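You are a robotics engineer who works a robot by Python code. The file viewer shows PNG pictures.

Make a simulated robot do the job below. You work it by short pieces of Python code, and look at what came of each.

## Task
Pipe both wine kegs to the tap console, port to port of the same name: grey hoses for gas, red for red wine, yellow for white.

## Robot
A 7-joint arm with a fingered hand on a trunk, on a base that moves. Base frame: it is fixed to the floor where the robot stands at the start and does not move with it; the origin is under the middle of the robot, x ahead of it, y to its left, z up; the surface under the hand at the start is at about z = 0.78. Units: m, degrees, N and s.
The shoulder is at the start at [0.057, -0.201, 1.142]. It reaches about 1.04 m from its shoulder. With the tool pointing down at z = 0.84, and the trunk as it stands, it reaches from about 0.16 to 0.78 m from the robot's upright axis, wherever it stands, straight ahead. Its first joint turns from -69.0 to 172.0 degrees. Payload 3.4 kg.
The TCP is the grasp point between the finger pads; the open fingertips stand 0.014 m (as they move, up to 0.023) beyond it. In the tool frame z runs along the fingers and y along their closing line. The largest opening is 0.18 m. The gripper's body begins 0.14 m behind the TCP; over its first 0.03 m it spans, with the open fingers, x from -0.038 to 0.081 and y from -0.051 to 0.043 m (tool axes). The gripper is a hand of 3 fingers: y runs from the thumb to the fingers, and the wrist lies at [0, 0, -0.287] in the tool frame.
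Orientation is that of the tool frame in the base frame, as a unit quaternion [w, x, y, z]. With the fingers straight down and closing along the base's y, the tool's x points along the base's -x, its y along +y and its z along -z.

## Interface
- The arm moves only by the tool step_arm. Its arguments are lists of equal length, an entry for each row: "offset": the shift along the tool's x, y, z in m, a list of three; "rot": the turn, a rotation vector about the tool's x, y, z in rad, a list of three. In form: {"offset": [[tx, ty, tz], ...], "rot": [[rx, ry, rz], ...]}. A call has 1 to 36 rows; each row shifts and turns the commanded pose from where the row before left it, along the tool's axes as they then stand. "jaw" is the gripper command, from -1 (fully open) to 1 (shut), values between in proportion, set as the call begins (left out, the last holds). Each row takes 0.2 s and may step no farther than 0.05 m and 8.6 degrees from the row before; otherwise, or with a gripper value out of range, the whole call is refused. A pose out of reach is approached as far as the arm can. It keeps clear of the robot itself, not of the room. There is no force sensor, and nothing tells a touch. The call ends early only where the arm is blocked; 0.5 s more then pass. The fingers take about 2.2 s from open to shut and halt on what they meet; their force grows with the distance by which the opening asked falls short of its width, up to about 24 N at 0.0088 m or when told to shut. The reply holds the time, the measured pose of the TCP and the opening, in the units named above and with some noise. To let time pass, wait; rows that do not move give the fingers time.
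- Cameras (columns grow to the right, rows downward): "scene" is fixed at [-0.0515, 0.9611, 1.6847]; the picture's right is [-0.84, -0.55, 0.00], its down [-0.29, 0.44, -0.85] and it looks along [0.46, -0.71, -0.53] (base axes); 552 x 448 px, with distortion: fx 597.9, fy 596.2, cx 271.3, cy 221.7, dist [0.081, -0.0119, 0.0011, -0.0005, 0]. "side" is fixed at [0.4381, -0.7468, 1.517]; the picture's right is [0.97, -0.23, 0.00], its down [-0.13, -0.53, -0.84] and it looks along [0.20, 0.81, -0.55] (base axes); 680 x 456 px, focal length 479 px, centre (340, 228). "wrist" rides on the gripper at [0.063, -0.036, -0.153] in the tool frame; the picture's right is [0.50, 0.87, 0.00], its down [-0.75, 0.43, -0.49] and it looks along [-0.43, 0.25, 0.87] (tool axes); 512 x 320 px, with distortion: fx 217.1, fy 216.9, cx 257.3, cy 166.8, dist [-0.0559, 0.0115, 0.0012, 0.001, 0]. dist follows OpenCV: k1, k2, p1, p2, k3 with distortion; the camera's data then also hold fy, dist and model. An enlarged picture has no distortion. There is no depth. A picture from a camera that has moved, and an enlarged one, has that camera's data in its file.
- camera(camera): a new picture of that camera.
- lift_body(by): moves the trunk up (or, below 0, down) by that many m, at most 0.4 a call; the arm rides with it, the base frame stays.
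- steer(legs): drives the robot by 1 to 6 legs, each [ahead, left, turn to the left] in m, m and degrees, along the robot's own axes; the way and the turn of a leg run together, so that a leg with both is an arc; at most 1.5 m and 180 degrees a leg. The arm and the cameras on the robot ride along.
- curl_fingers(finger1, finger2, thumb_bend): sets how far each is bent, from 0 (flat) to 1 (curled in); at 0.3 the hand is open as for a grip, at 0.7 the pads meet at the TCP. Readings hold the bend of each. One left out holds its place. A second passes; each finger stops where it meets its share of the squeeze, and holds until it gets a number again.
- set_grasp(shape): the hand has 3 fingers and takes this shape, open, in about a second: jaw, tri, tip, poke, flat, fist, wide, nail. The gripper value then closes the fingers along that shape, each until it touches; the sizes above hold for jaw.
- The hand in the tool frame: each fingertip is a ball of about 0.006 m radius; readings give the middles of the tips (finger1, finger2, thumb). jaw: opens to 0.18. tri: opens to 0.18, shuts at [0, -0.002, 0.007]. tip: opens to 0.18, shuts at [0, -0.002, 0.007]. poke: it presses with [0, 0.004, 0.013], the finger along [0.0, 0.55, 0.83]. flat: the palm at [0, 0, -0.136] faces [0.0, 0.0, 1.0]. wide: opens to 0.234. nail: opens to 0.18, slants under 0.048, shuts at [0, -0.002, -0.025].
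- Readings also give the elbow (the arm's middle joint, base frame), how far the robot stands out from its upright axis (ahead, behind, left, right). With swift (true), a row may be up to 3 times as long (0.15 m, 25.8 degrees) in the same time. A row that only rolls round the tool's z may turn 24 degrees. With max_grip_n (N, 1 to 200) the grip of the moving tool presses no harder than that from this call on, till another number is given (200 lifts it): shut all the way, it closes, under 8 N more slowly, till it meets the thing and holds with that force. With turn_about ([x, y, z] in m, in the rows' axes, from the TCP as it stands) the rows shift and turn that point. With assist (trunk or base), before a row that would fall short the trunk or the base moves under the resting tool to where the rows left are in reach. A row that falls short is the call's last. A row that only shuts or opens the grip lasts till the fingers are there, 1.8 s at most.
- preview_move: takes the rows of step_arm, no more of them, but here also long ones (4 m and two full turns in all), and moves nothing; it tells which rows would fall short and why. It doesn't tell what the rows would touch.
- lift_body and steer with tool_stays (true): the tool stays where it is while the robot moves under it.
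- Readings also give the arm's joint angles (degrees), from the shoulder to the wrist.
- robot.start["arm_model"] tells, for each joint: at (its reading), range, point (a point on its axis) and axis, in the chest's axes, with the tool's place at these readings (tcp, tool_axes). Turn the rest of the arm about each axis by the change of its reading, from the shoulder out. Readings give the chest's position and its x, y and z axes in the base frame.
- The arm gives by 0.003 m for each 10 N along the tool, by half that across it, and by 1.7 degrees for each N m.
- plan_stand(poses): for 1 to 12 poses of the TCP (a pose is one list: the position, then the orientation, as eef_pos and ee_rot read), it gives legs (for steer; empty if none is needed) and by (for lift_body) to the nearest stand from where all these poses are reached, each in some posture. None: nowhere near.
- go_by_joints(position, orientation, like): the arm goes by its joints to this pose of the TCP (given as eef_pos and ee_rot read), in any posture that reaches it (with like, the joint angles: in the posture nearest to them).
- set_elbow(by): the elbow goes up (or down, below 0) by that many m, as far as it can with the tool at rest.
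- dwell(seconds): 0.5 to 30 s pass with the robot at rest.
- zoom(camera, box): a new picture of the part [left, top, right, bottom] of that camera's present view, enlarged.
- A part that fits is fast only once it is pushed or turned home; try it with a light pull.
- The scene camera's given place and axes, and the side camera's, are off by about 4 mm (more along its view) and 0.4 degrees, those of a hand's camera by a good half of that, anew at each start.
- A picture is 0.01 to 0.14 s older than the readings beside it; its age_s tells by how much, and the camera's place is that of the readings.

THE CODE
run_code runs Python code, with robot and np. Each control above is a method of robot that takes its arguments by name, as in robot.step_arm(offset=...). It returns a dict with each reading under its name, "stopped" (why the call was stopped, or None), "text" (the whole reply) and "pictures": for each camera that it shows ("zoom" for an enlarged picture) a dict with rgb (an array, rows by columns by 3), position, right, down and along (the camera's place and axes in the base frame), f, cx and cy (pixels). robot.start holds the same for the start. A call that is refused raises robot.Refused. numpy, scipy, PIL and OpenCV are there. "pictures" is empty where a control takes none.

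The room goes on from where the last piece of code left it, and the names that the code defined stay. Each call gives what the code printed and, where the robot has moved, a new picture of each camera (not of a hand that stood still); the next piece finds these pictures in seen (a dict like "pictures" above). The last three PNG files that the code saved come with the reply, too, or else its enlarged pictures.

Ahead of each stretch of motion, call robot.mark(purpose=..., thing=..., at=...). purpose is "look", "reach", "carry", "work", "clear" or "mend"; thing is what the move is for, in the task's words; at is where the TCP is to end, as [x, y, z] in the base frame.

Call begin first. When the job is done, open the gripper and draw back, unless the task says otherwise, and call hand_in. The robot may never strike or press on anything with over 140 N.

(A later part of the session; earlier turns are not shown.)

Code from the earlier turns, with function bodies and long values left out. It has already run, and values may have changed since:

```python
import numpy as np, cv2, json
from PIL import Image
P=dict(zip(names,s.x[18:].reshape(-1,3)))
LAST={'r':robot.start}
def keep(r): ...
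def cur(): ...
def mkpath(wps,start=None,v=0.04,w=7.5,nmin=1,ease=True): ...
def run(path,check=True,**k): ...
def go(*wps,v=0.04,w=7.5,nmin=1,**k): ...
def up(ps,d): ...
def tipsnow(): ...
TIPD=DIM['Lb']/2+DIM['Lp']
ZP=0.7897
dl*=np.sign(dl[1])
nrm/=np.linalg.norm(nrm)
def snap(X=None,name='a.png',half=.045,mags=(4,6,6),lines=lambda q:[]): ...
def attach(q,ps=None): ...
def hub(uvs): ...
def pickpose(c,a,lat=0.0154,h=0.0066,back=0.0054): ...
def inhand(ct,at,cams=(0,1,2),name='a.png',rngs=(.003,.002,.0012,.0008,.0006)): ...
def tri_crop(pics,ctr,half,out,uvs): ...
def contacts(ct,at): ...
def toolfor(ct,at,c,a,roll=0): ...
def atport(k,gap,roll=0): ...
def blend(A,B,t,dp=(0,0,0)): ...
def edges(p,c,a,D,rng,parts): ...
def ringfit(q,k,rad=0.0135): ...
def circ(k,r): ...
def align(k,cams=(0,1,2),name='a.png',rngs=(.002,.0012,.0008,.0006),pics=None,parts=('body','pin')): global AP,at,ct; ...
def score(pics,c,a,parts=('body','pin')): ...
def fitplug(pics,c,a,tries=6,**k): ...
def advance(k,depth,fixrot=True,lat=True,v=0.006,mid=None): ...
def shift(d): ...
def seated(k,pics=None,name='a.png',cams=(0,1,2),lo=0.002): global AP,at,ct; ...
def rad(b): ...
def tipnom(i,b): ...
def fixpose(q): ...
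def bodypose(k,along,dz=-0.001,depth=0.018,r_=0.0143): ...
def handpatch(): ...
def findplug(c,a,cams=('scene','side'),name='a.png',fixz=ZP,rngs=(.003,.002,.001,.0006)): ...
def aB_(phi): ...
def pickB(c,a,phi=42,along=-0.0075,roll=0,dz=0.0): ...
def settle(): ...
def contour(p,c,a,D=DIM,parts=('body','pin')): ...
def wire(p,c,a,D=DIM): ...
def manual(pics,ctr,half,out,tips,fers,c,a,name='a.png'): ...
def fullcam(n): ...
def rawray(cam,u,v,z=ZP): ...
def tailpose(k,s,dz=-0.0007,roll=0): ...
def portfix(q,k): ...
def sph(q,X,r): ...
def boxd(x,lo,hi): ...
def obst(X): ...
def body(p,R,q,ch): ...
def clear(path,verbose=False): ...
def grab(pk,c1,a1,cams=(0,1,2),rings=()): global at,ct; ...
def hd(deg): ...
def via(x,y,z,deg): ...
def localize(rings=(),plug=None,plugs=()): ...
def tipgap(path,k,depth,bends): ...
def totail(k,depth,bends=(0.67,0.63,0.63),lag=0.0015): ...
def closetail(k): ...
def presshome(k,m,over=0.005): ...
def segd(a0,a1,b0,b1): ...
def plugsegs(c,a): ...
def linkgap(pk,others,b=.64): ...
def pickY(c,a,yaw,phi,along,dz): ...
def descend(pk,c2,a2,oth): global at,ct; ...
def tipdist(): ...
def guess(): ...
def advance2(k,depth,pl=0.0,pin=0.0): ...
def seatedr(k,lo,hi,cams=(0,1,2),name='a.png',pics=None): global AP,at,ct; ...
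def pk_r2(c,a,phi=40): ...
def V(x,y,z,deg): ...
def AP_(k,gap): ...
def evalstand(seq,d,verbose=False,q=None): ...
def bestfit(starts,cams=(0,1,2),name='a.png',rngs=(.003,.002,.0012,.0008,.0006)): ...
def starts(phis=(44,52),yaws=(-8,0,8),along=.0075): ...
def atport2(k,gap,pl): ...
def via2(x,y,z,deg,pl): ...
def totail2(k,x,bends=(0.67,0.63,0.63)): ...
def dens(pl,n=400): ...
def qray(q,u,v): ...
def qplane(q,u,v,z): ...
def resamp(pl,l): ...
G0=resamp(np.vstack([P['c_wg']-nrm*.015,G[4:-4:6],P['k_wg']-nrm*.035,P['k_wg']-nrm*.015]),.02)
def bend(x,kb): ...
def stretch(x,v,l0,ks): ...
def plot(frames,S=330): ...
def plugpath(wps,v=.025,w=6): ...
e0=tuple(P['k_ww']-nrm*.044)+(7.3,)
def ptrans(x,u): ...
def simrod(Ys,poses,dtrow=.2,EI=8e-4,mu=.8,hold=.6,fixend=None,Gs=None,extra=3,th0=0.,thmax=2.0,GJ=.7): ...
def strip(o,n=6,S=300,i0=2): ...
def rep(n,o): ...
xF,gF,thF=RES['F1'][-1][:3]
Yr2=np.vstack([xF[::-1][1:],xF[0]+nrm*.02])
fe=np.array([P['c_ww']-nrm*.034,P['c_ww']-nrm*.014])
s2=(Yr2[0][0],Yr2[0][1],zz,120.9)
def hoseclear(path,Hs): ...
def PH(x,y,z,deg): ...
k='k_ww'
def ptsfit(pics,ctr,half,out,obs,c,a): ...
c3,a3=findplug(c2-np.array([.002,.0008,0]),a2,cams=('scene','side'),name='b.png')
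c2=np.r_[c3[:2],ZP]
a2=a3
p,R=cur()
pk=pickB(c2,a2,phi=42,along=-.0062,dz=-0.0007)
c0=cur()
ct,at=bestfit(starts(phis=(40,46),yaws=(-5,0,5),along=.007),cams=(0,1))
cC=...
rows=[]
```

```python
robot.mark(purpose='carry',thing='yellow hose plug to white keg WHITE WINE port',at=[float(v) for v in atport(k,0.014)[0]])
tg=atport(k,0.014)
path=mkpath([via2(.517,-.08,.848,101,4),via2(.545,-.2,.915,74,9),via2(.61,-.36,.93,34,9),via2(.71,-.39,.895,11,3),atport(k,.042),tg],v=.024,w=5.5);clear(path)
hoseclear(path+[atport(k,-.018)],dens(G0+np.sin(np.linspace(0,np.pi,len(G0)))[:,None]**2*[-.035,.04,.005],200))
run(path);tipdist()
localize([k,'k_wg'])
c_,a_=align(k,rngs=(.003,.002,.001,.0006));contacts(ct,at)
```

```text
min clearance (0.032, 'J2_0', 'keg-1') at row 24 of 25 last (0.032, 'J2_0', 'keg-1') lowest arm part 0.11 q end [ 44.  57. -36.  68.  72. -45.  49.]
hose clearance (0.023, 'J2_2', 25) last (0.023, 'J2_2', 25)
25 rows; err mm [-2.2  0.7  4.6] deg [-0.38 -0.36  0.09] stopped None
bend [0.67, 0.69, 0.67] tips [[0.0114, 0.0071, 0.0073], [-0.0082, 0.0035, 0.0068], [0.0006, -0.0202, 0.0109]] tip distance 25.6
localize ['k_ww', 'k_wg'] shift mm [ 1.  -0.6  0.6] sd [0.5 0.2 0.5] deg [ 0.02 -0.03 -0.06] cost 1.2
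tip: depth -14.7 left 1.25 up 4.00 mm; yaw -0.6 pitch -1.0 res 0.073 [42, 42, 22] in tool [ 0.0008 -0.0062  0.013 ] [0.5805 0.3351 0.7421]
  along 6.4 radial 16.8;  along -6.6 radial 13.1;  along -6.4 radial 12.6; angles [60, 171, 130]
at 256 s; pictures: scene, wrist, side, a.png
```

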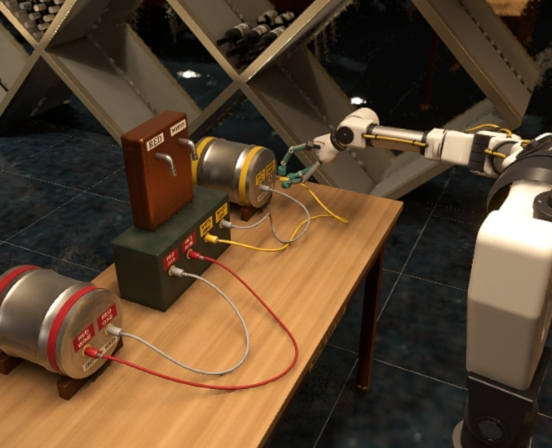

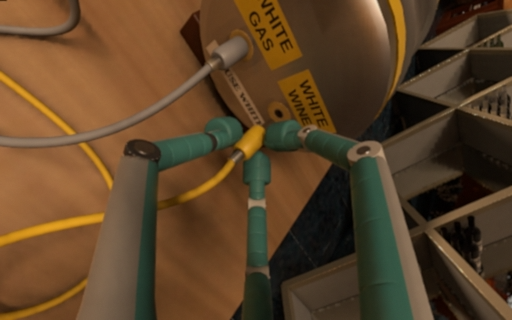

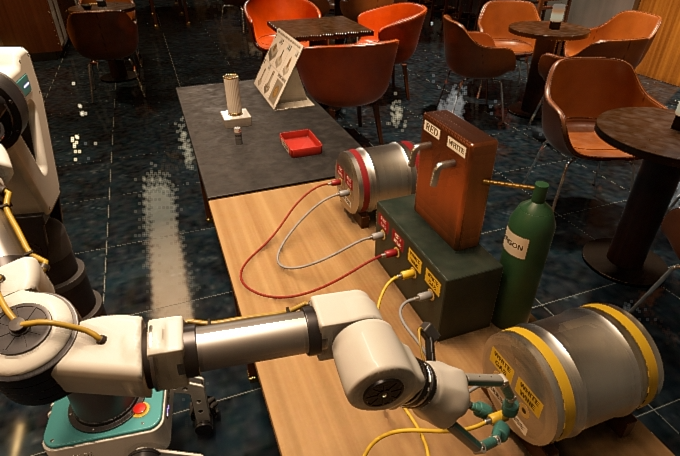

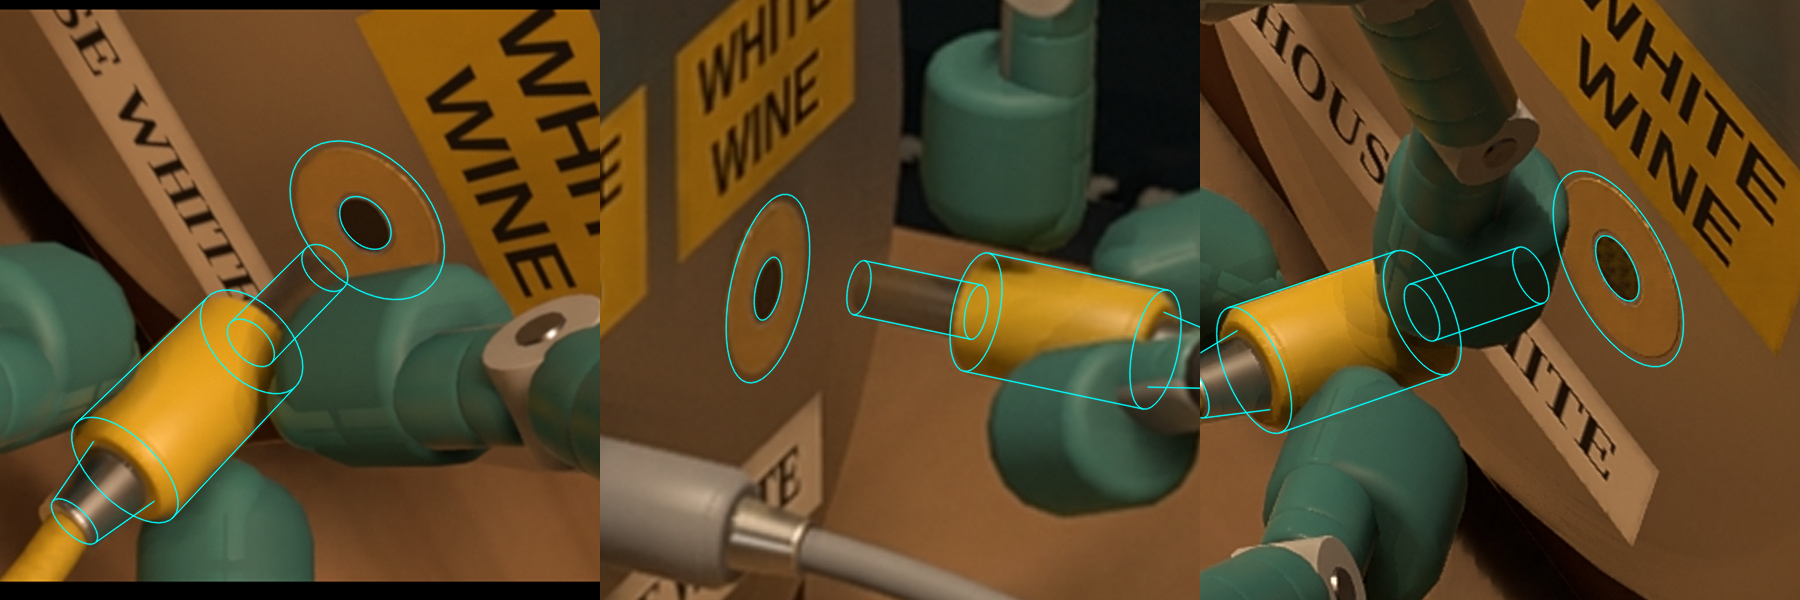

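```python
robot.mark(purpose='work',thing='yellow hose plug into white keg WHITE WINE port',at=[float(v) for v in advance(k,0.018)[0]])
NBK=['k_wg']
go(advance(k,-0.0035),v=.005,w=3)
localize([k]+NBK)
c_,a_=align(k,rngs=(.002,.001,.0006),name='b.png')
d=c_+a_*TIPD-P[k];lat=np.hypot(d@dl,d[2])
if lat<0.002:
    go(advance(k,-0.0015,fixrot=False),advance(k,0.002,fixrot=False),advance(k,0.0058,fixrot=False),v=.004,w=3,max_grip_n=14);tipdist()
    localize(NBK);x=seatedr(k,-.001,.008);contacts(ct,at)
```

```text
4 rows; err mm [ 0.2 -0.4 -2.5] deg [ 0.15  0.23 -0.08] stopped None
localize ['k_ww', 'k_wg'] shift mm [ 0.7 -0.2  0.6] sd [0.5 0.2 0.5] deg [ 0.02 -0.02 -0.03] cost 0.6
tip: depth -3.4 left 0.33 up -0.84 mm; yaw -0.0 pitch 0.2 res 0.085 [42, 48, 23] in tool [ 0.0009 -0.0063  0.0126] [0.5856 0.3367 0.7374]
4 rows; err mm [-1.1 -0.3 -0. ] deg [-0.01  0.06 -0.  ] stopped None
bend [0.67, 0.69, 0.68] tips [[0.0114, 0.0071, 0.0073], [-0.0077, 0.0052, 0.0063], [0.0001, -0.0188, 0.0113]] tip distance 25.7
localize ['k_wg'] shift mm [ 0.  -0.1  0. ] sd [0.6 0.3 0.7] deg [ 0. -0. -0.] cost 0.0
depth 5.7 mm (home 18) yaw 1.3 pitch 0.3 score 79.9
  along 5.9 radial 17.0;  along -6.8 radial 13.9;  along -6.1 radial 11.8; angles [54, 179, 127]
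at 259 s; pictures: scene, wrist, side, b.png, a.png
```

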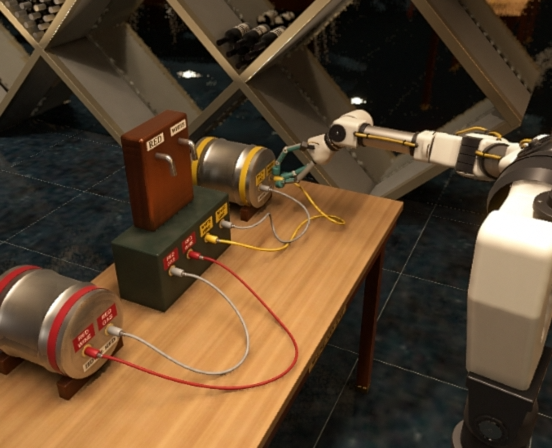

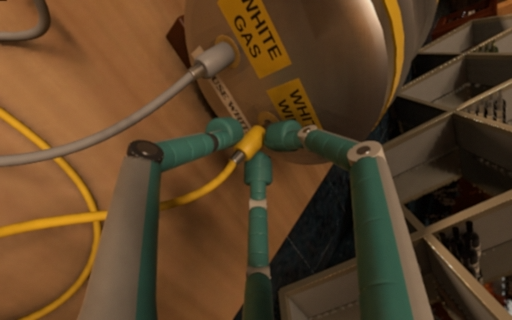

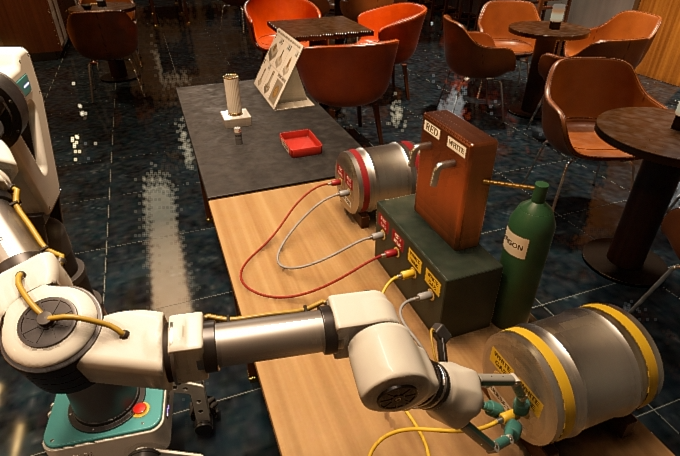

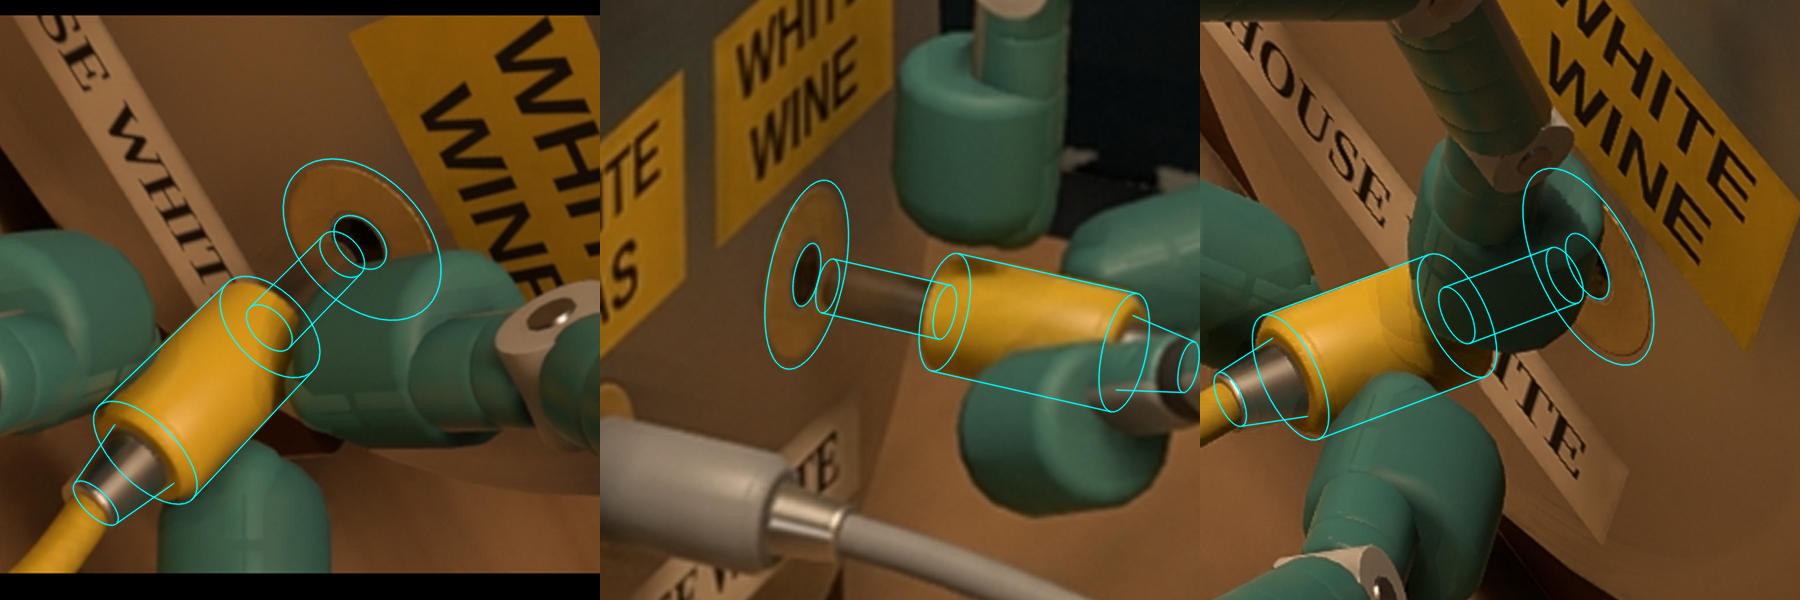

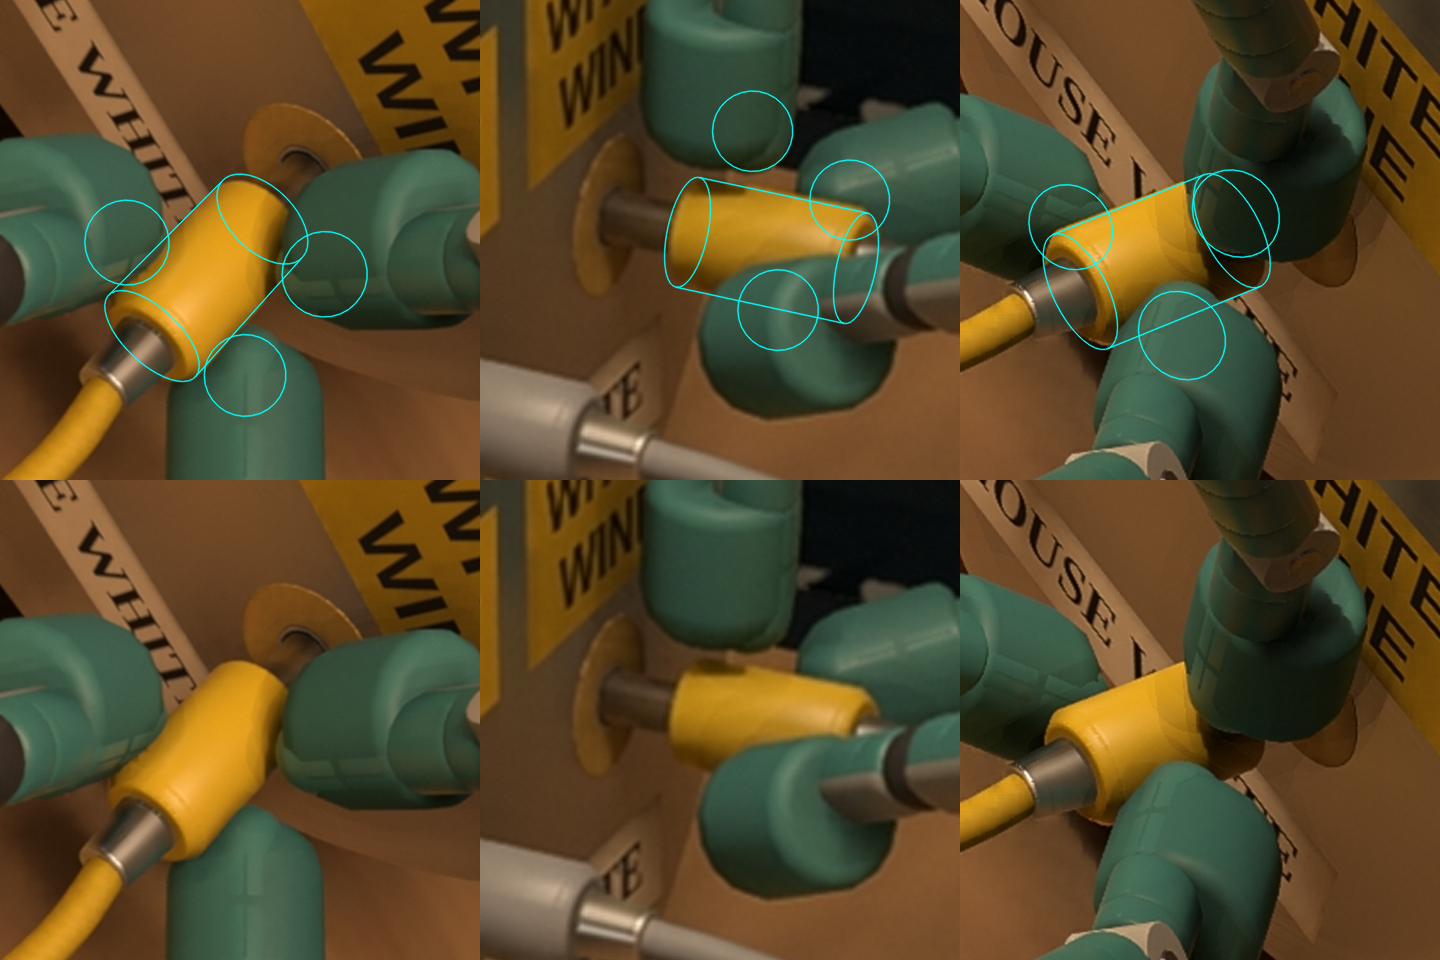

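```python
keep(robot.curl_fingers(finger1=0.685,finger2=0.705,thumb_bend=0.73));tipdist()
localize(NBK);x=seatedr(k,.002,.009,name='b.png');contacts(ct,at)
clear([advance2(k,.012,0,1)])
if x[0]>.004 and abs(x[1])<.1 and abs(x[2])<.08:
    r=go(advance2(k,0.007,0,1),advance2(k,0.013,0,1),v=0.003,w=3);tipdist()
    localize(NBK);x=seatedr(k,.004,.015);contacts(ct,at)
```

```text
bend [0.68, 0.68, 0.68] tips [[0.0088, 0.0059, 0.0069], [-0.0079, 0.006, 0.009], [-0.0005, -0.0161, 0.0104]] tip distance 23.3
localize ['k_wg'] shift mm [ 0.1 -0.1  0.1] sd [0.6 0.3 0.7] deg [ 0.   -0.   -0.01] cost 0.0
depth 6.0 mm (home 18) yaw 5.1 pitch -0.5 score 72.1
  along 3.4 radial 14.6;  along -5.4 radial 12.1;  along -5.3 radial 11.3; angles [64, 175, 120]
min clearance (0.009, 'J2_0', 'keg-1') at row 0 of 1 last (0.009, 'J2_0', 'keg-1') lowest arm part 0.168 q end [ 49.  57. -47.  68.  67. -39.  61.]
6 rows; err mm [-1.9  0.8 -1.7] deg [-0.02 -0.11  0.21] stopped None
bend [0.68, 0.68, 0.68] tips [[0.0088, 0.0059, 0.0069], [-0.0095, 0.006, 0.0094], [-0.0004, -0.0168, 0.0104]] tip distance 24.6
localize ['k_wg'] shift mm [ 0.3 -1.1  0.1] sd [0.6 0.2 0.7] deg [-0.   -0.   -0.03] cost 0.8
depth 11.1 mm (home 18) yaw -0.3 pitch 3.5 score 76.4
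  along 4.9 radial 14.4;  along -5.3 radial 13.1;  along -5.1 radial 11.6; angles [68, 170, 121]
at 261 s; pictures: scene, wrist, side, b.png, a.png
```

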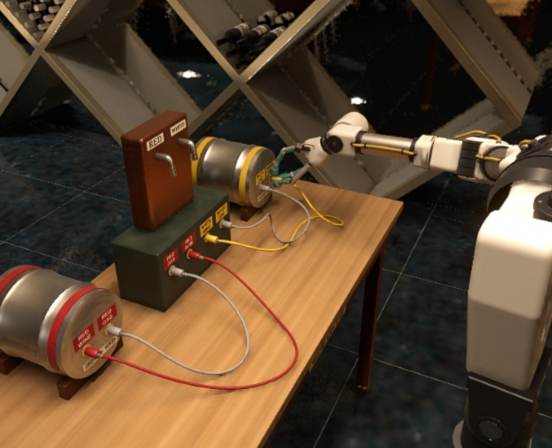

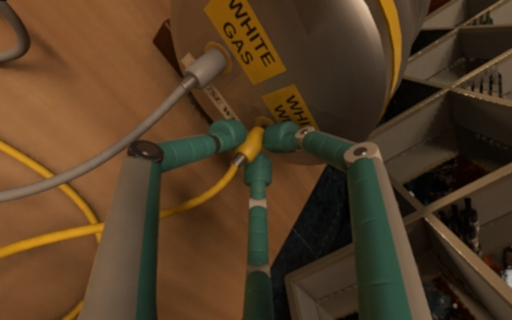

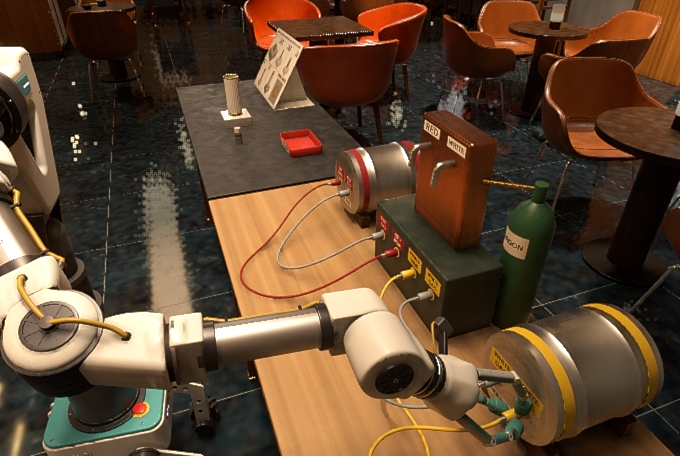

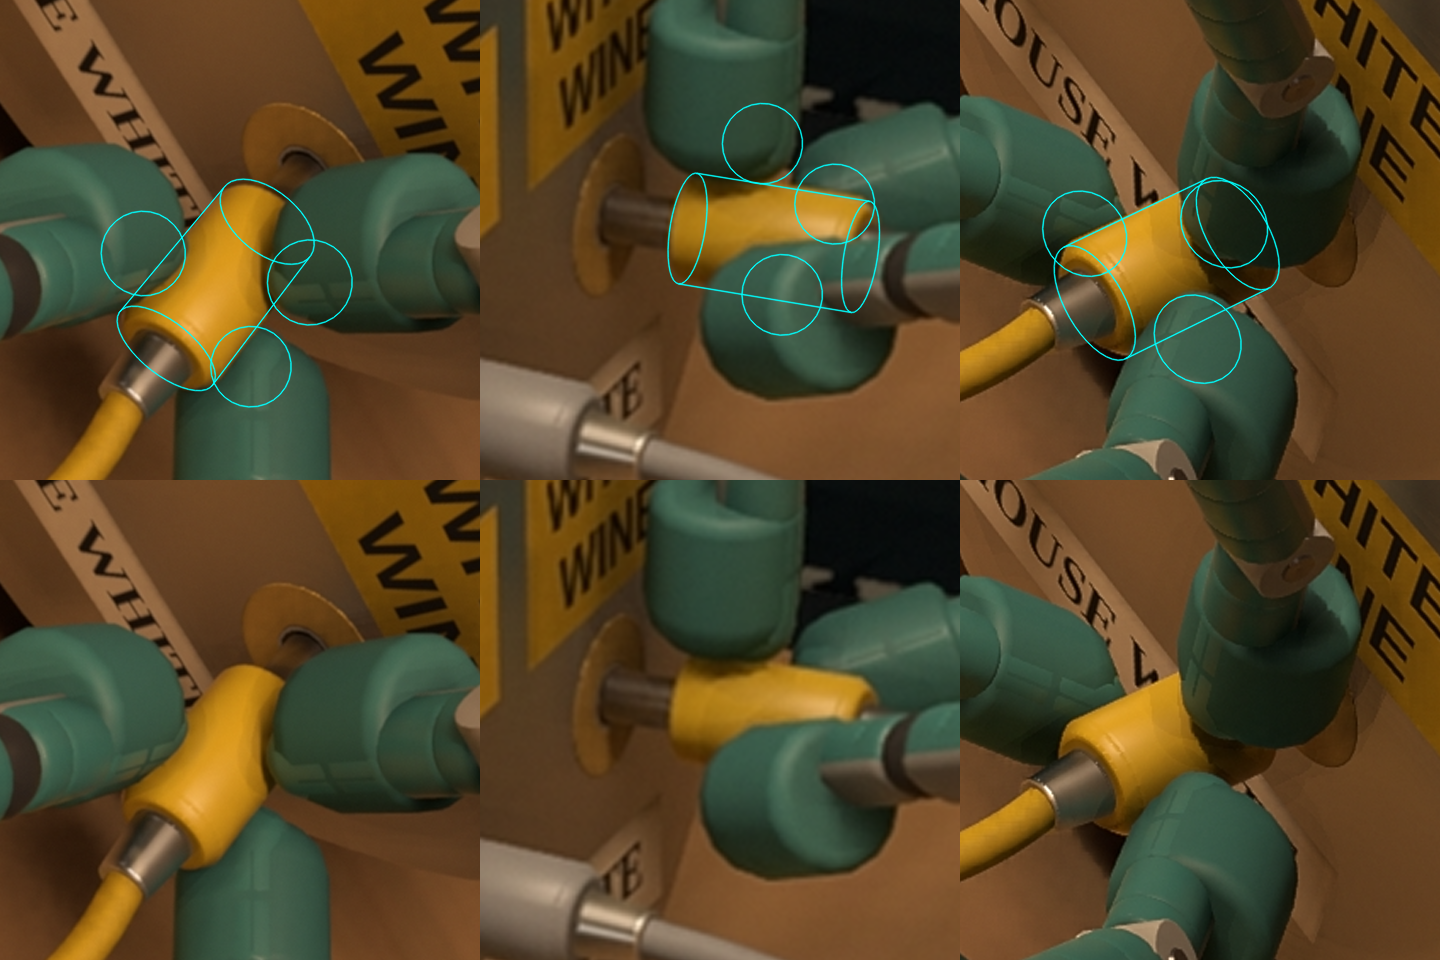

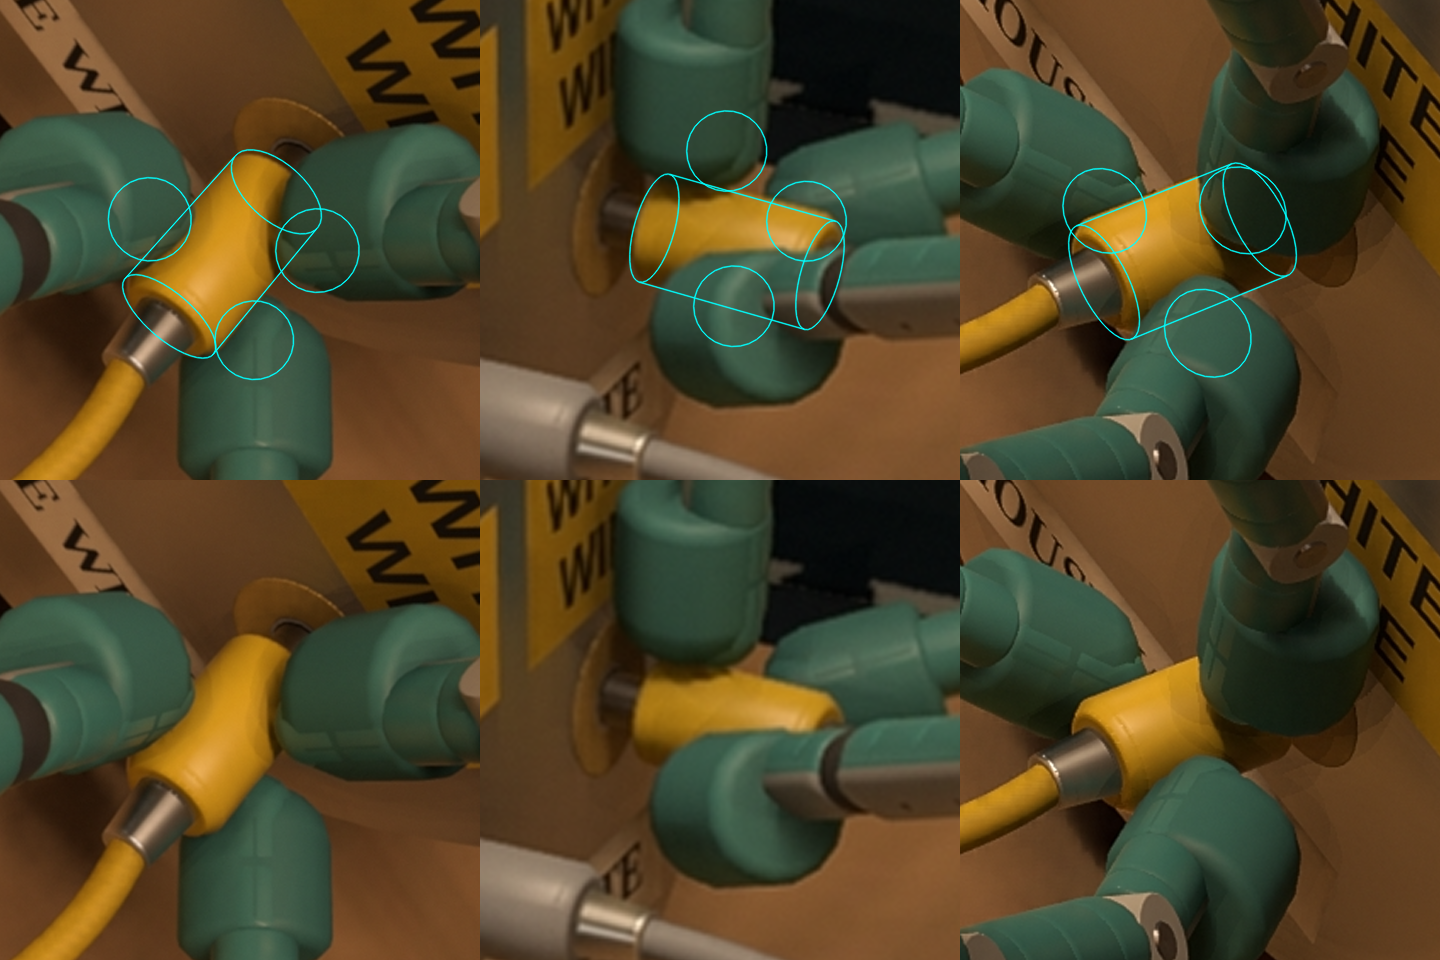

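```python
keep(robot.curl_fingers(finger1=0.665,finger2=0.63,thumb_bend=0.63))
localize(NBK);x=seatedr(k,.006,.015,name='b.png')
path=totail2(k,x,bends=(0.665,0.63,0.63))
if x[0]>0.0095:
    run(path);localize([k]+NBK);x=seatedr(k,x[0]-.0015,x[0]+.0015);contacts(ct,at)
    e=cur()[0]-path[-1][0];print('off: along %.1f left %.1f up %.1f'%(e@nrm*1000,e@dl*1000,e[2]*1000))
```

```text
localize ['k_wg'] shift mm [-0.2 -0.7 -0.2] sd [0.6 0.2 0.7] deg [-0.01  0.   -0.  ] cost 0.3
depth 11.1 mm (home 18) yaw -1.7 pitch 3.0 score 104.8
tip gaps mm [[3, 8, 3], [3, 8, 6], [1, 10, 11], [0, 10, 12]]
4 rows; err mm [-1.1  0.7 -1.2] deg [-0.25 -0.05 -0.22] stopped None
localize ['k_ww', 'k_wg'] shift mm [ 0.2 -0.3  0.4] sd [0.5 0.2 0.5] deg [ 0.02 -0.01 -0.03] cost 0.3
depth 10.9 mm (home 18) yaw -1.6 pitch 2.4 score 92.7
  along -9.9 radial 15.4;  along -26.4 radial 20.0;  along -28.9 radial 19.3; angles [105, 152, 103]
off: along 0.0 left 0.2 up -0.4
at 263 s; pictures: scene, wrist, side, b.png, a.png
```

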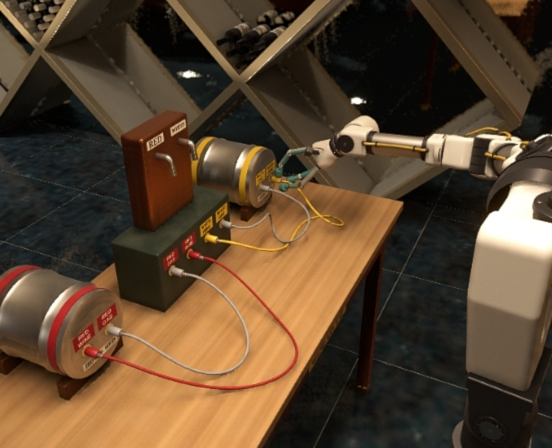

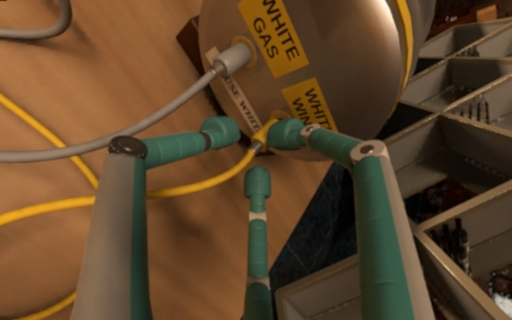

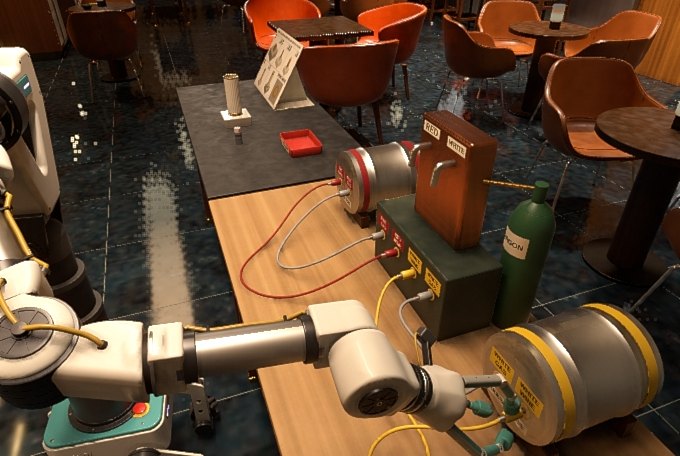

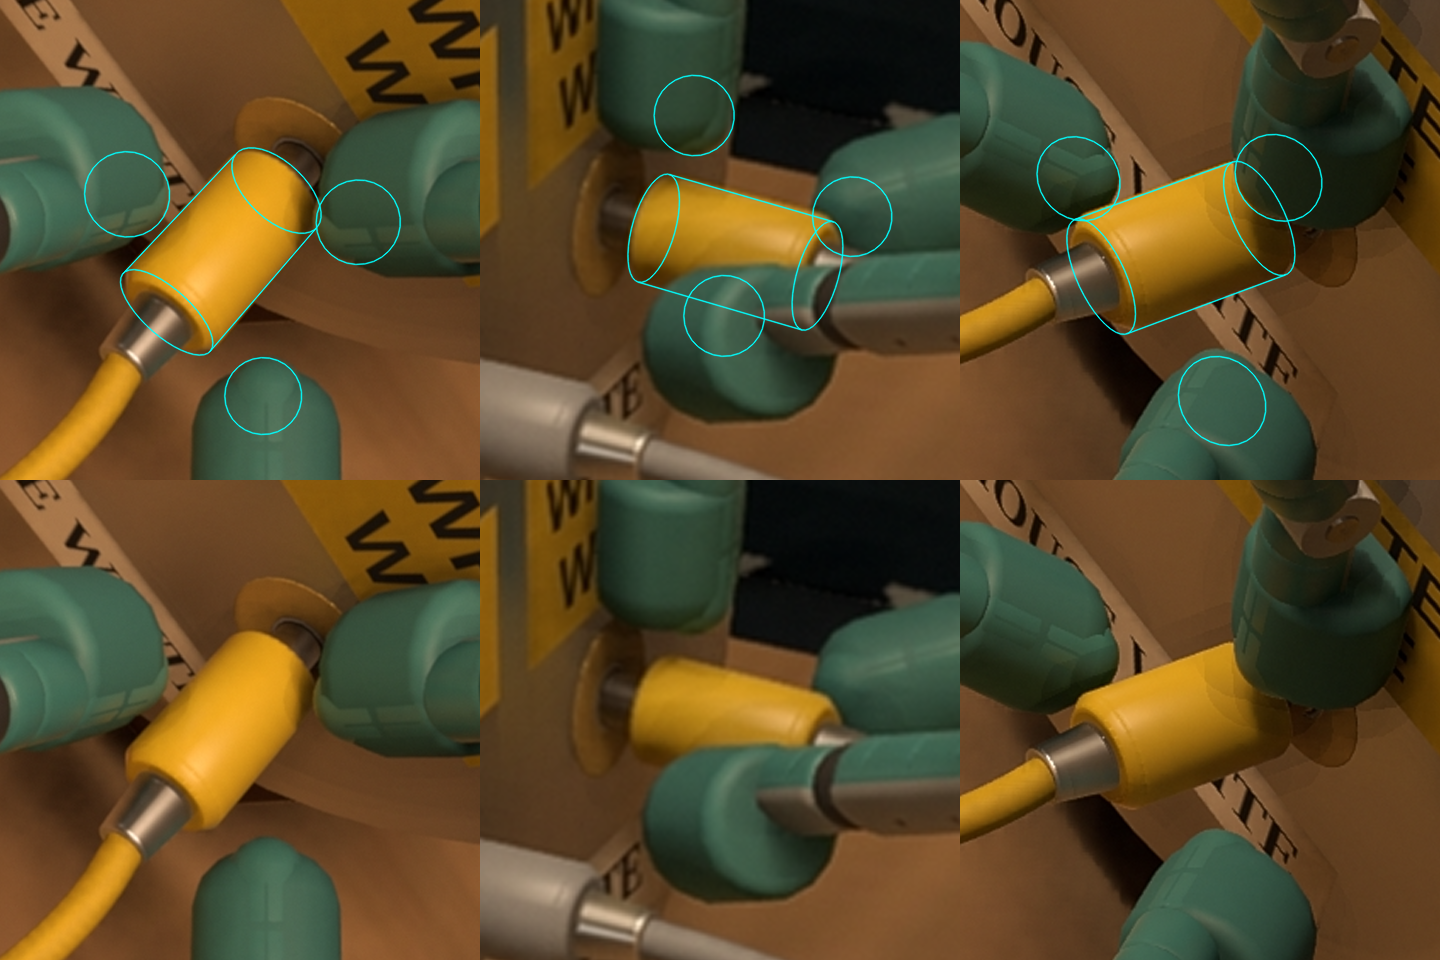

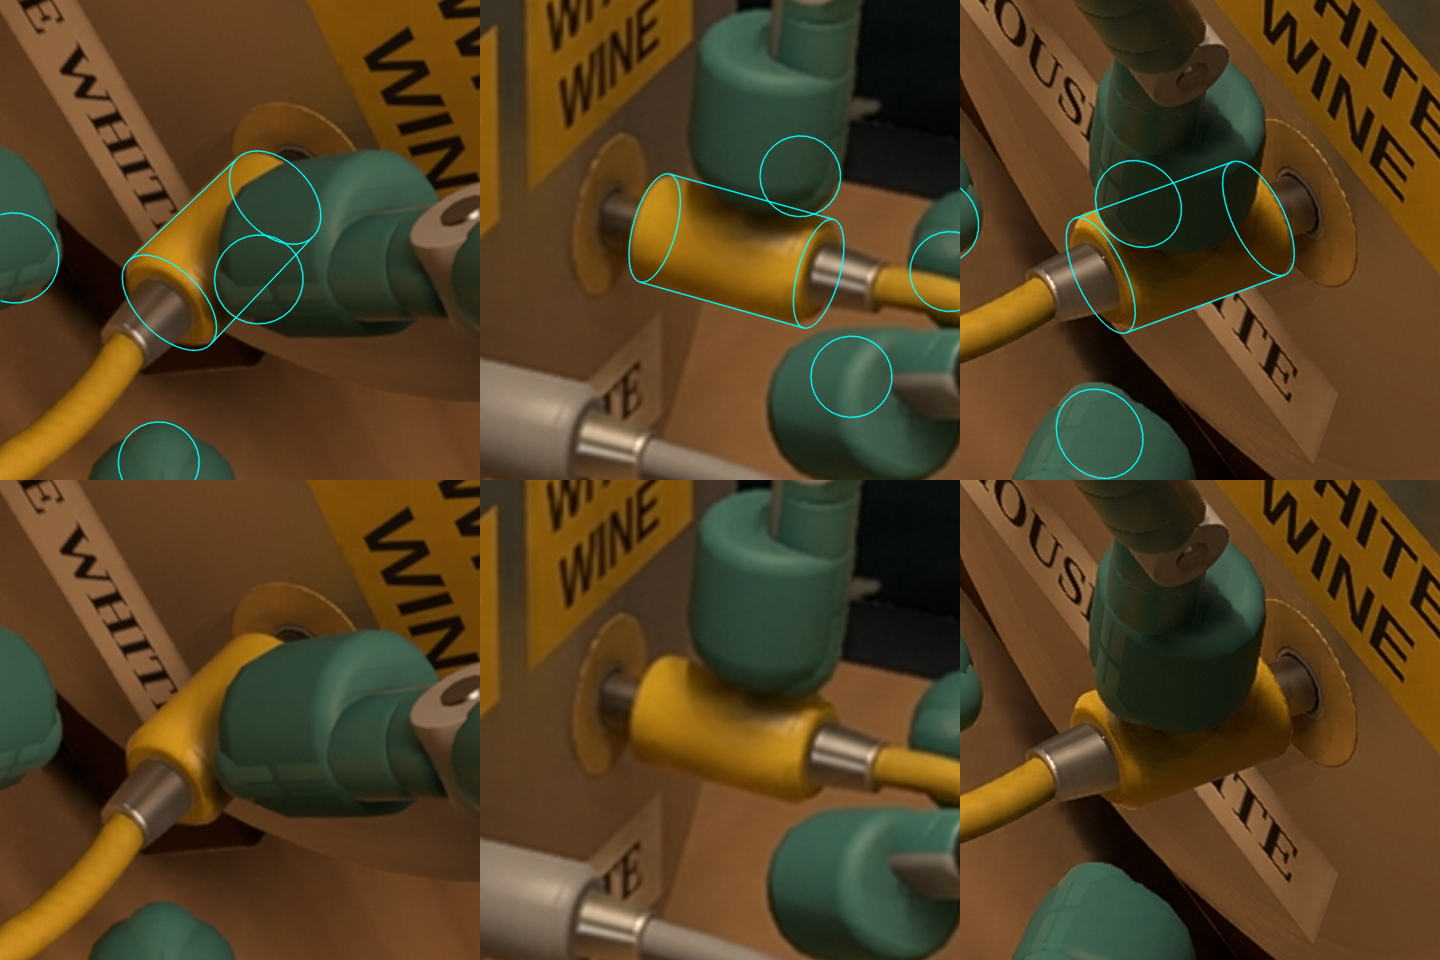

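```python
m=closetail(k);x=seatedr(k,x[0]-.0015,x[0]+.0015);contacts(ct,at)
```

```text
[0.65, 0.68, 0.7] [[0.0146, 0.0095, 0.0069], [-0.0079, 0.0065, 0.0085], [0.0002, -0.0074, 0.008]]
localize ['k_wg'] shift mm [ 0.5 -0.6  0.4] sd [0.7 0.3 0.7] deg [ 0.01 -0.01 -0.04] cost 0.5
tips mid: behind ring 44.3 left -0.8 up -1.3
depth 11.8 mm (home 18) yaw -0.1 pitch 1.2 score 67.1
  along -11.3 radial 16.3;  along -24.0 radial 8.9;  along -24.3 radial 7.2; angles [93, 174, 93]
at 265 s; pictures: scene, wrist, side, a.png
```

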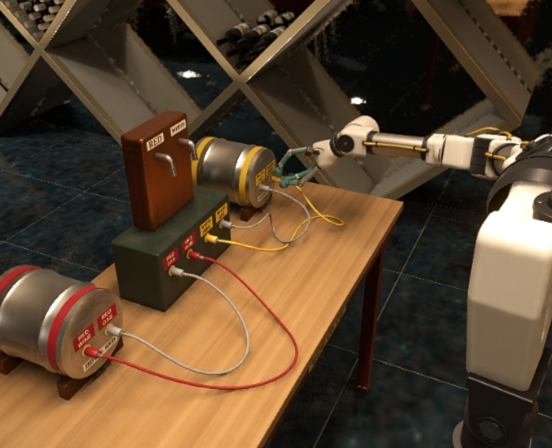

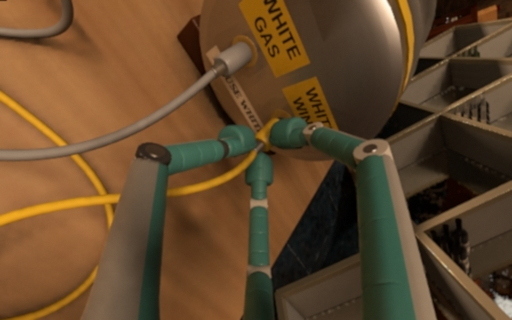

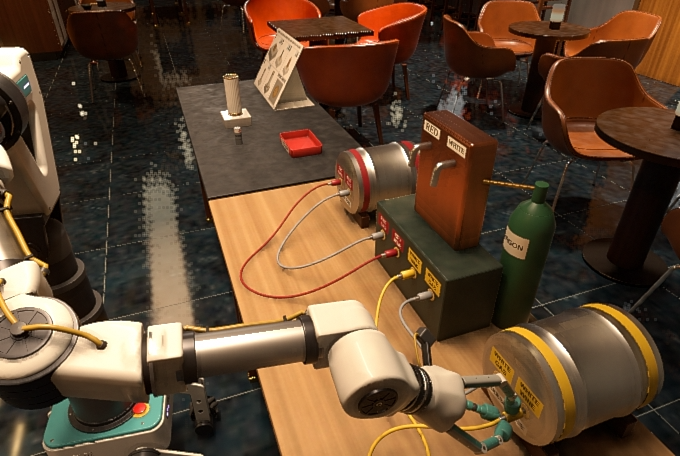

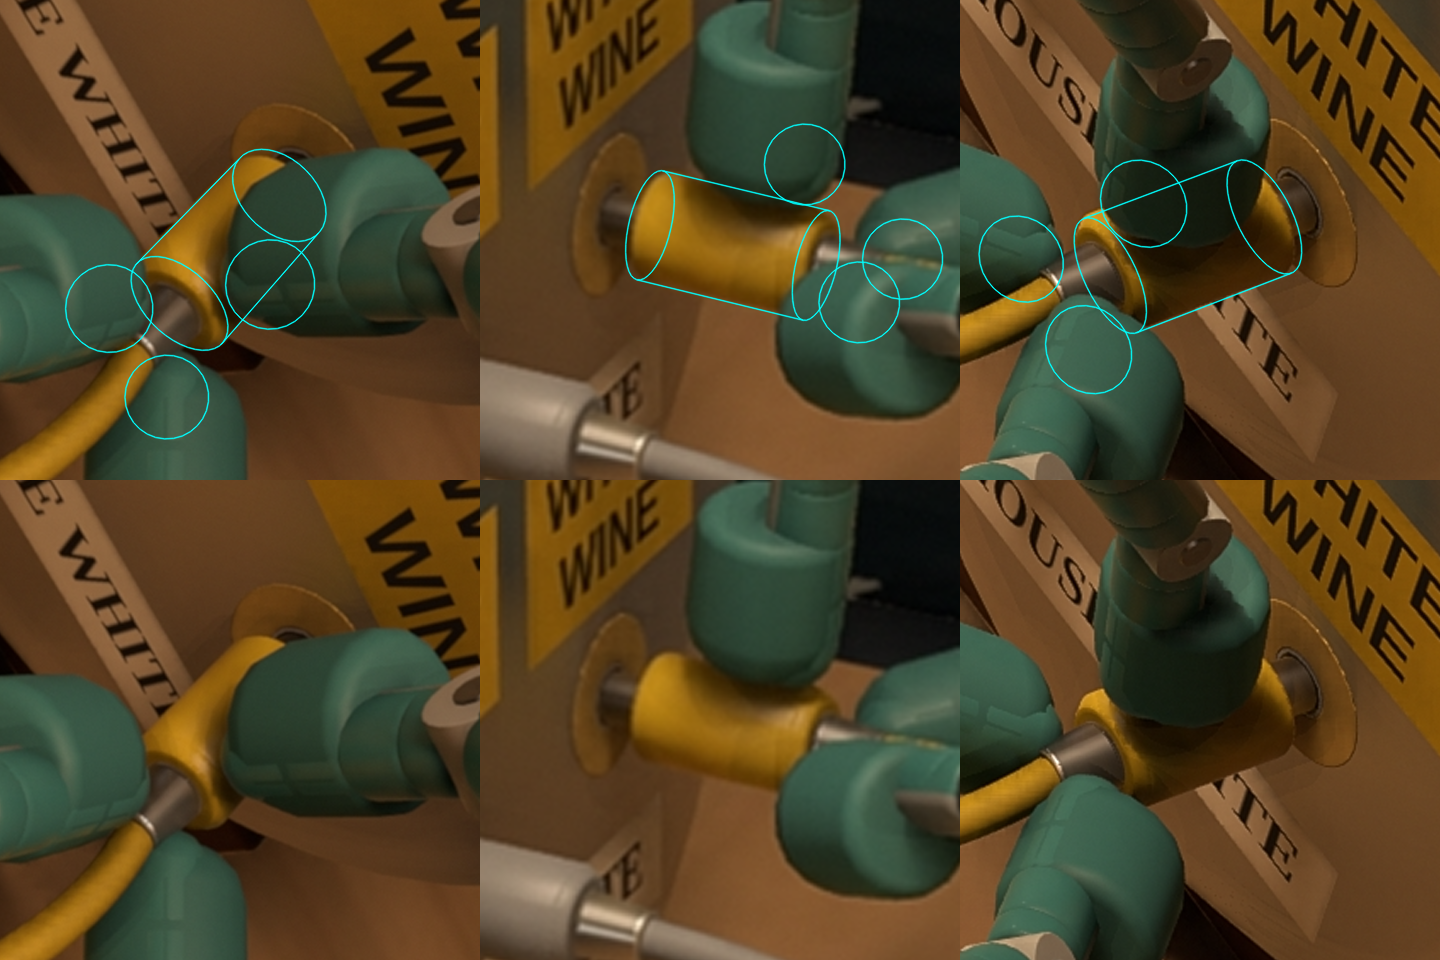

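```python
d=-m@nrm-0.0322+0.005;lat=-dl*(m@dl)*.6+np.array([0,0,(0.0008-m[2])*.8])
r=go(shift(nrm*.004+lat*.7),shift(nrm*d+lat),v=0.004,max_grip_n=200);tipdist()
localize(NBK);x=seatedr(k,.012,.0195);contacts(ct,at)
```

```text
6 rows; err mm [-5.7 -1.3  0.9] deg [-0.02  0.25 -0.12] stopped None
bend [0.65, 0.68, 0.7] tips [[0.0146, 0.0095, 0.0069], [-0.0059, 0.0095, 0.0092], [0.0004, -0.008, 0.01]] tip distance 18.6
localize ['k_wg'] shift mm [ 0.6 -0.4  0.5] sd [0.7 0.3 0.7] deg [ 0.02 -0.01 -0.03] cost 0.6
depth 19.5 mm (home 18) yaw -0.1 pitch 3.7 score 51.2
  along -5.8 radial 19.9;  along -16.5 radial 12.1;  along -18.2 radial 8.0; angles [61, 134, 73]
at 266 s; pictures: scene, wrist, side, a.png
```

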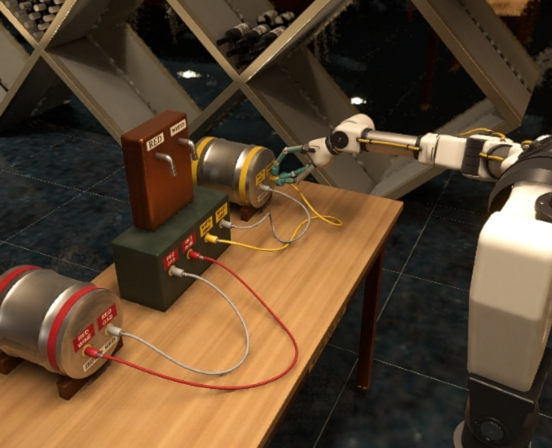

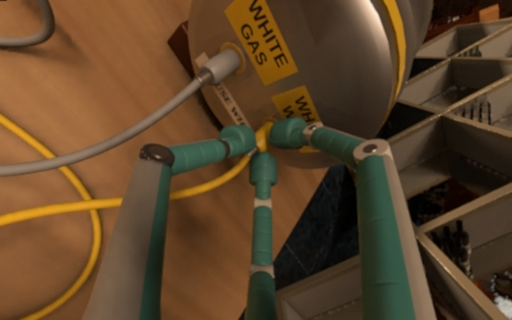

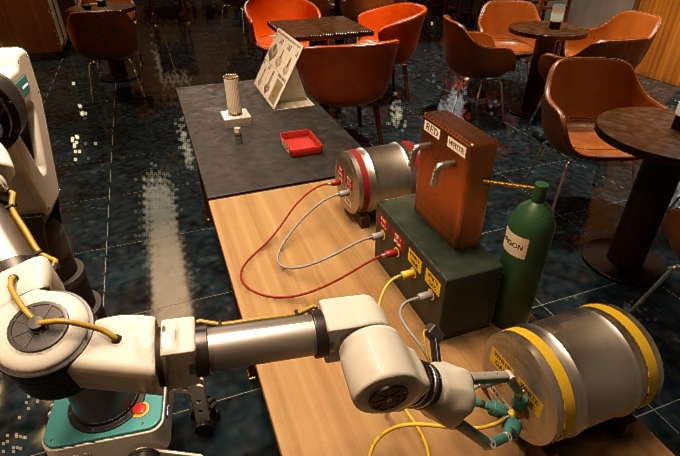

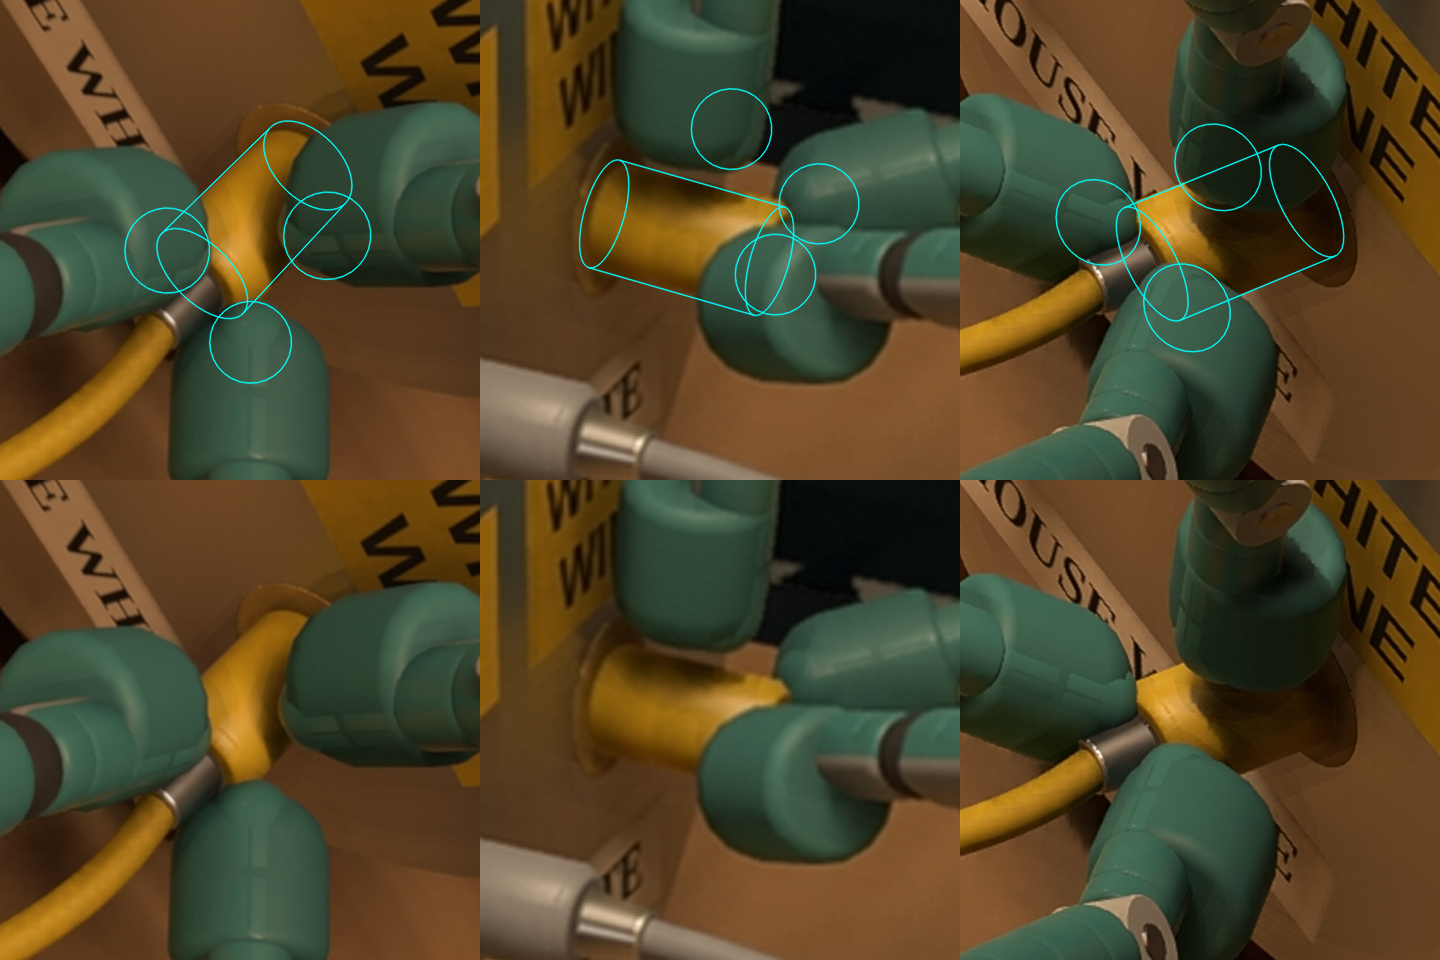

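```python
go(shift(-nrm*0.0095),v=0.004,max_grip_n=10);tipdist()
robot.mark(purpose='clear',thing='yellow hose plug at white keg WHITE WINE',at=[float(v) for v in cur()[0]])
keep(robot.curl_fingers(finger1=0.65,finger2=0.635,thumb_bend=0.635))
localize(NBK);x=seatedr(k,.013,.0195)
```

```text
4 rows; err mm [7.3 3.6 2.5] deg [ 0.22 -0.54  0.47] stopped None
bend [0.65, 0.71, 0.7] tips [[0.0146, 0.0095, 0.0069], [-0.0003, 0.0028, 0.0056], [-0.0001, -0.0076, 0.0081]] tip distance 10.7
localize ['k_wg'] shift mm [ 0.5 -0.5  0.4] sd [0.7 0.3 0.7] deg [ 0.01 -0.01 -0.03] cost 0.5
depth 18.3 mm (home 18) yaw -0.2 pitch 2.6 score 64.9
at 269 s; pictures: scene, wrist, side, a.png
```

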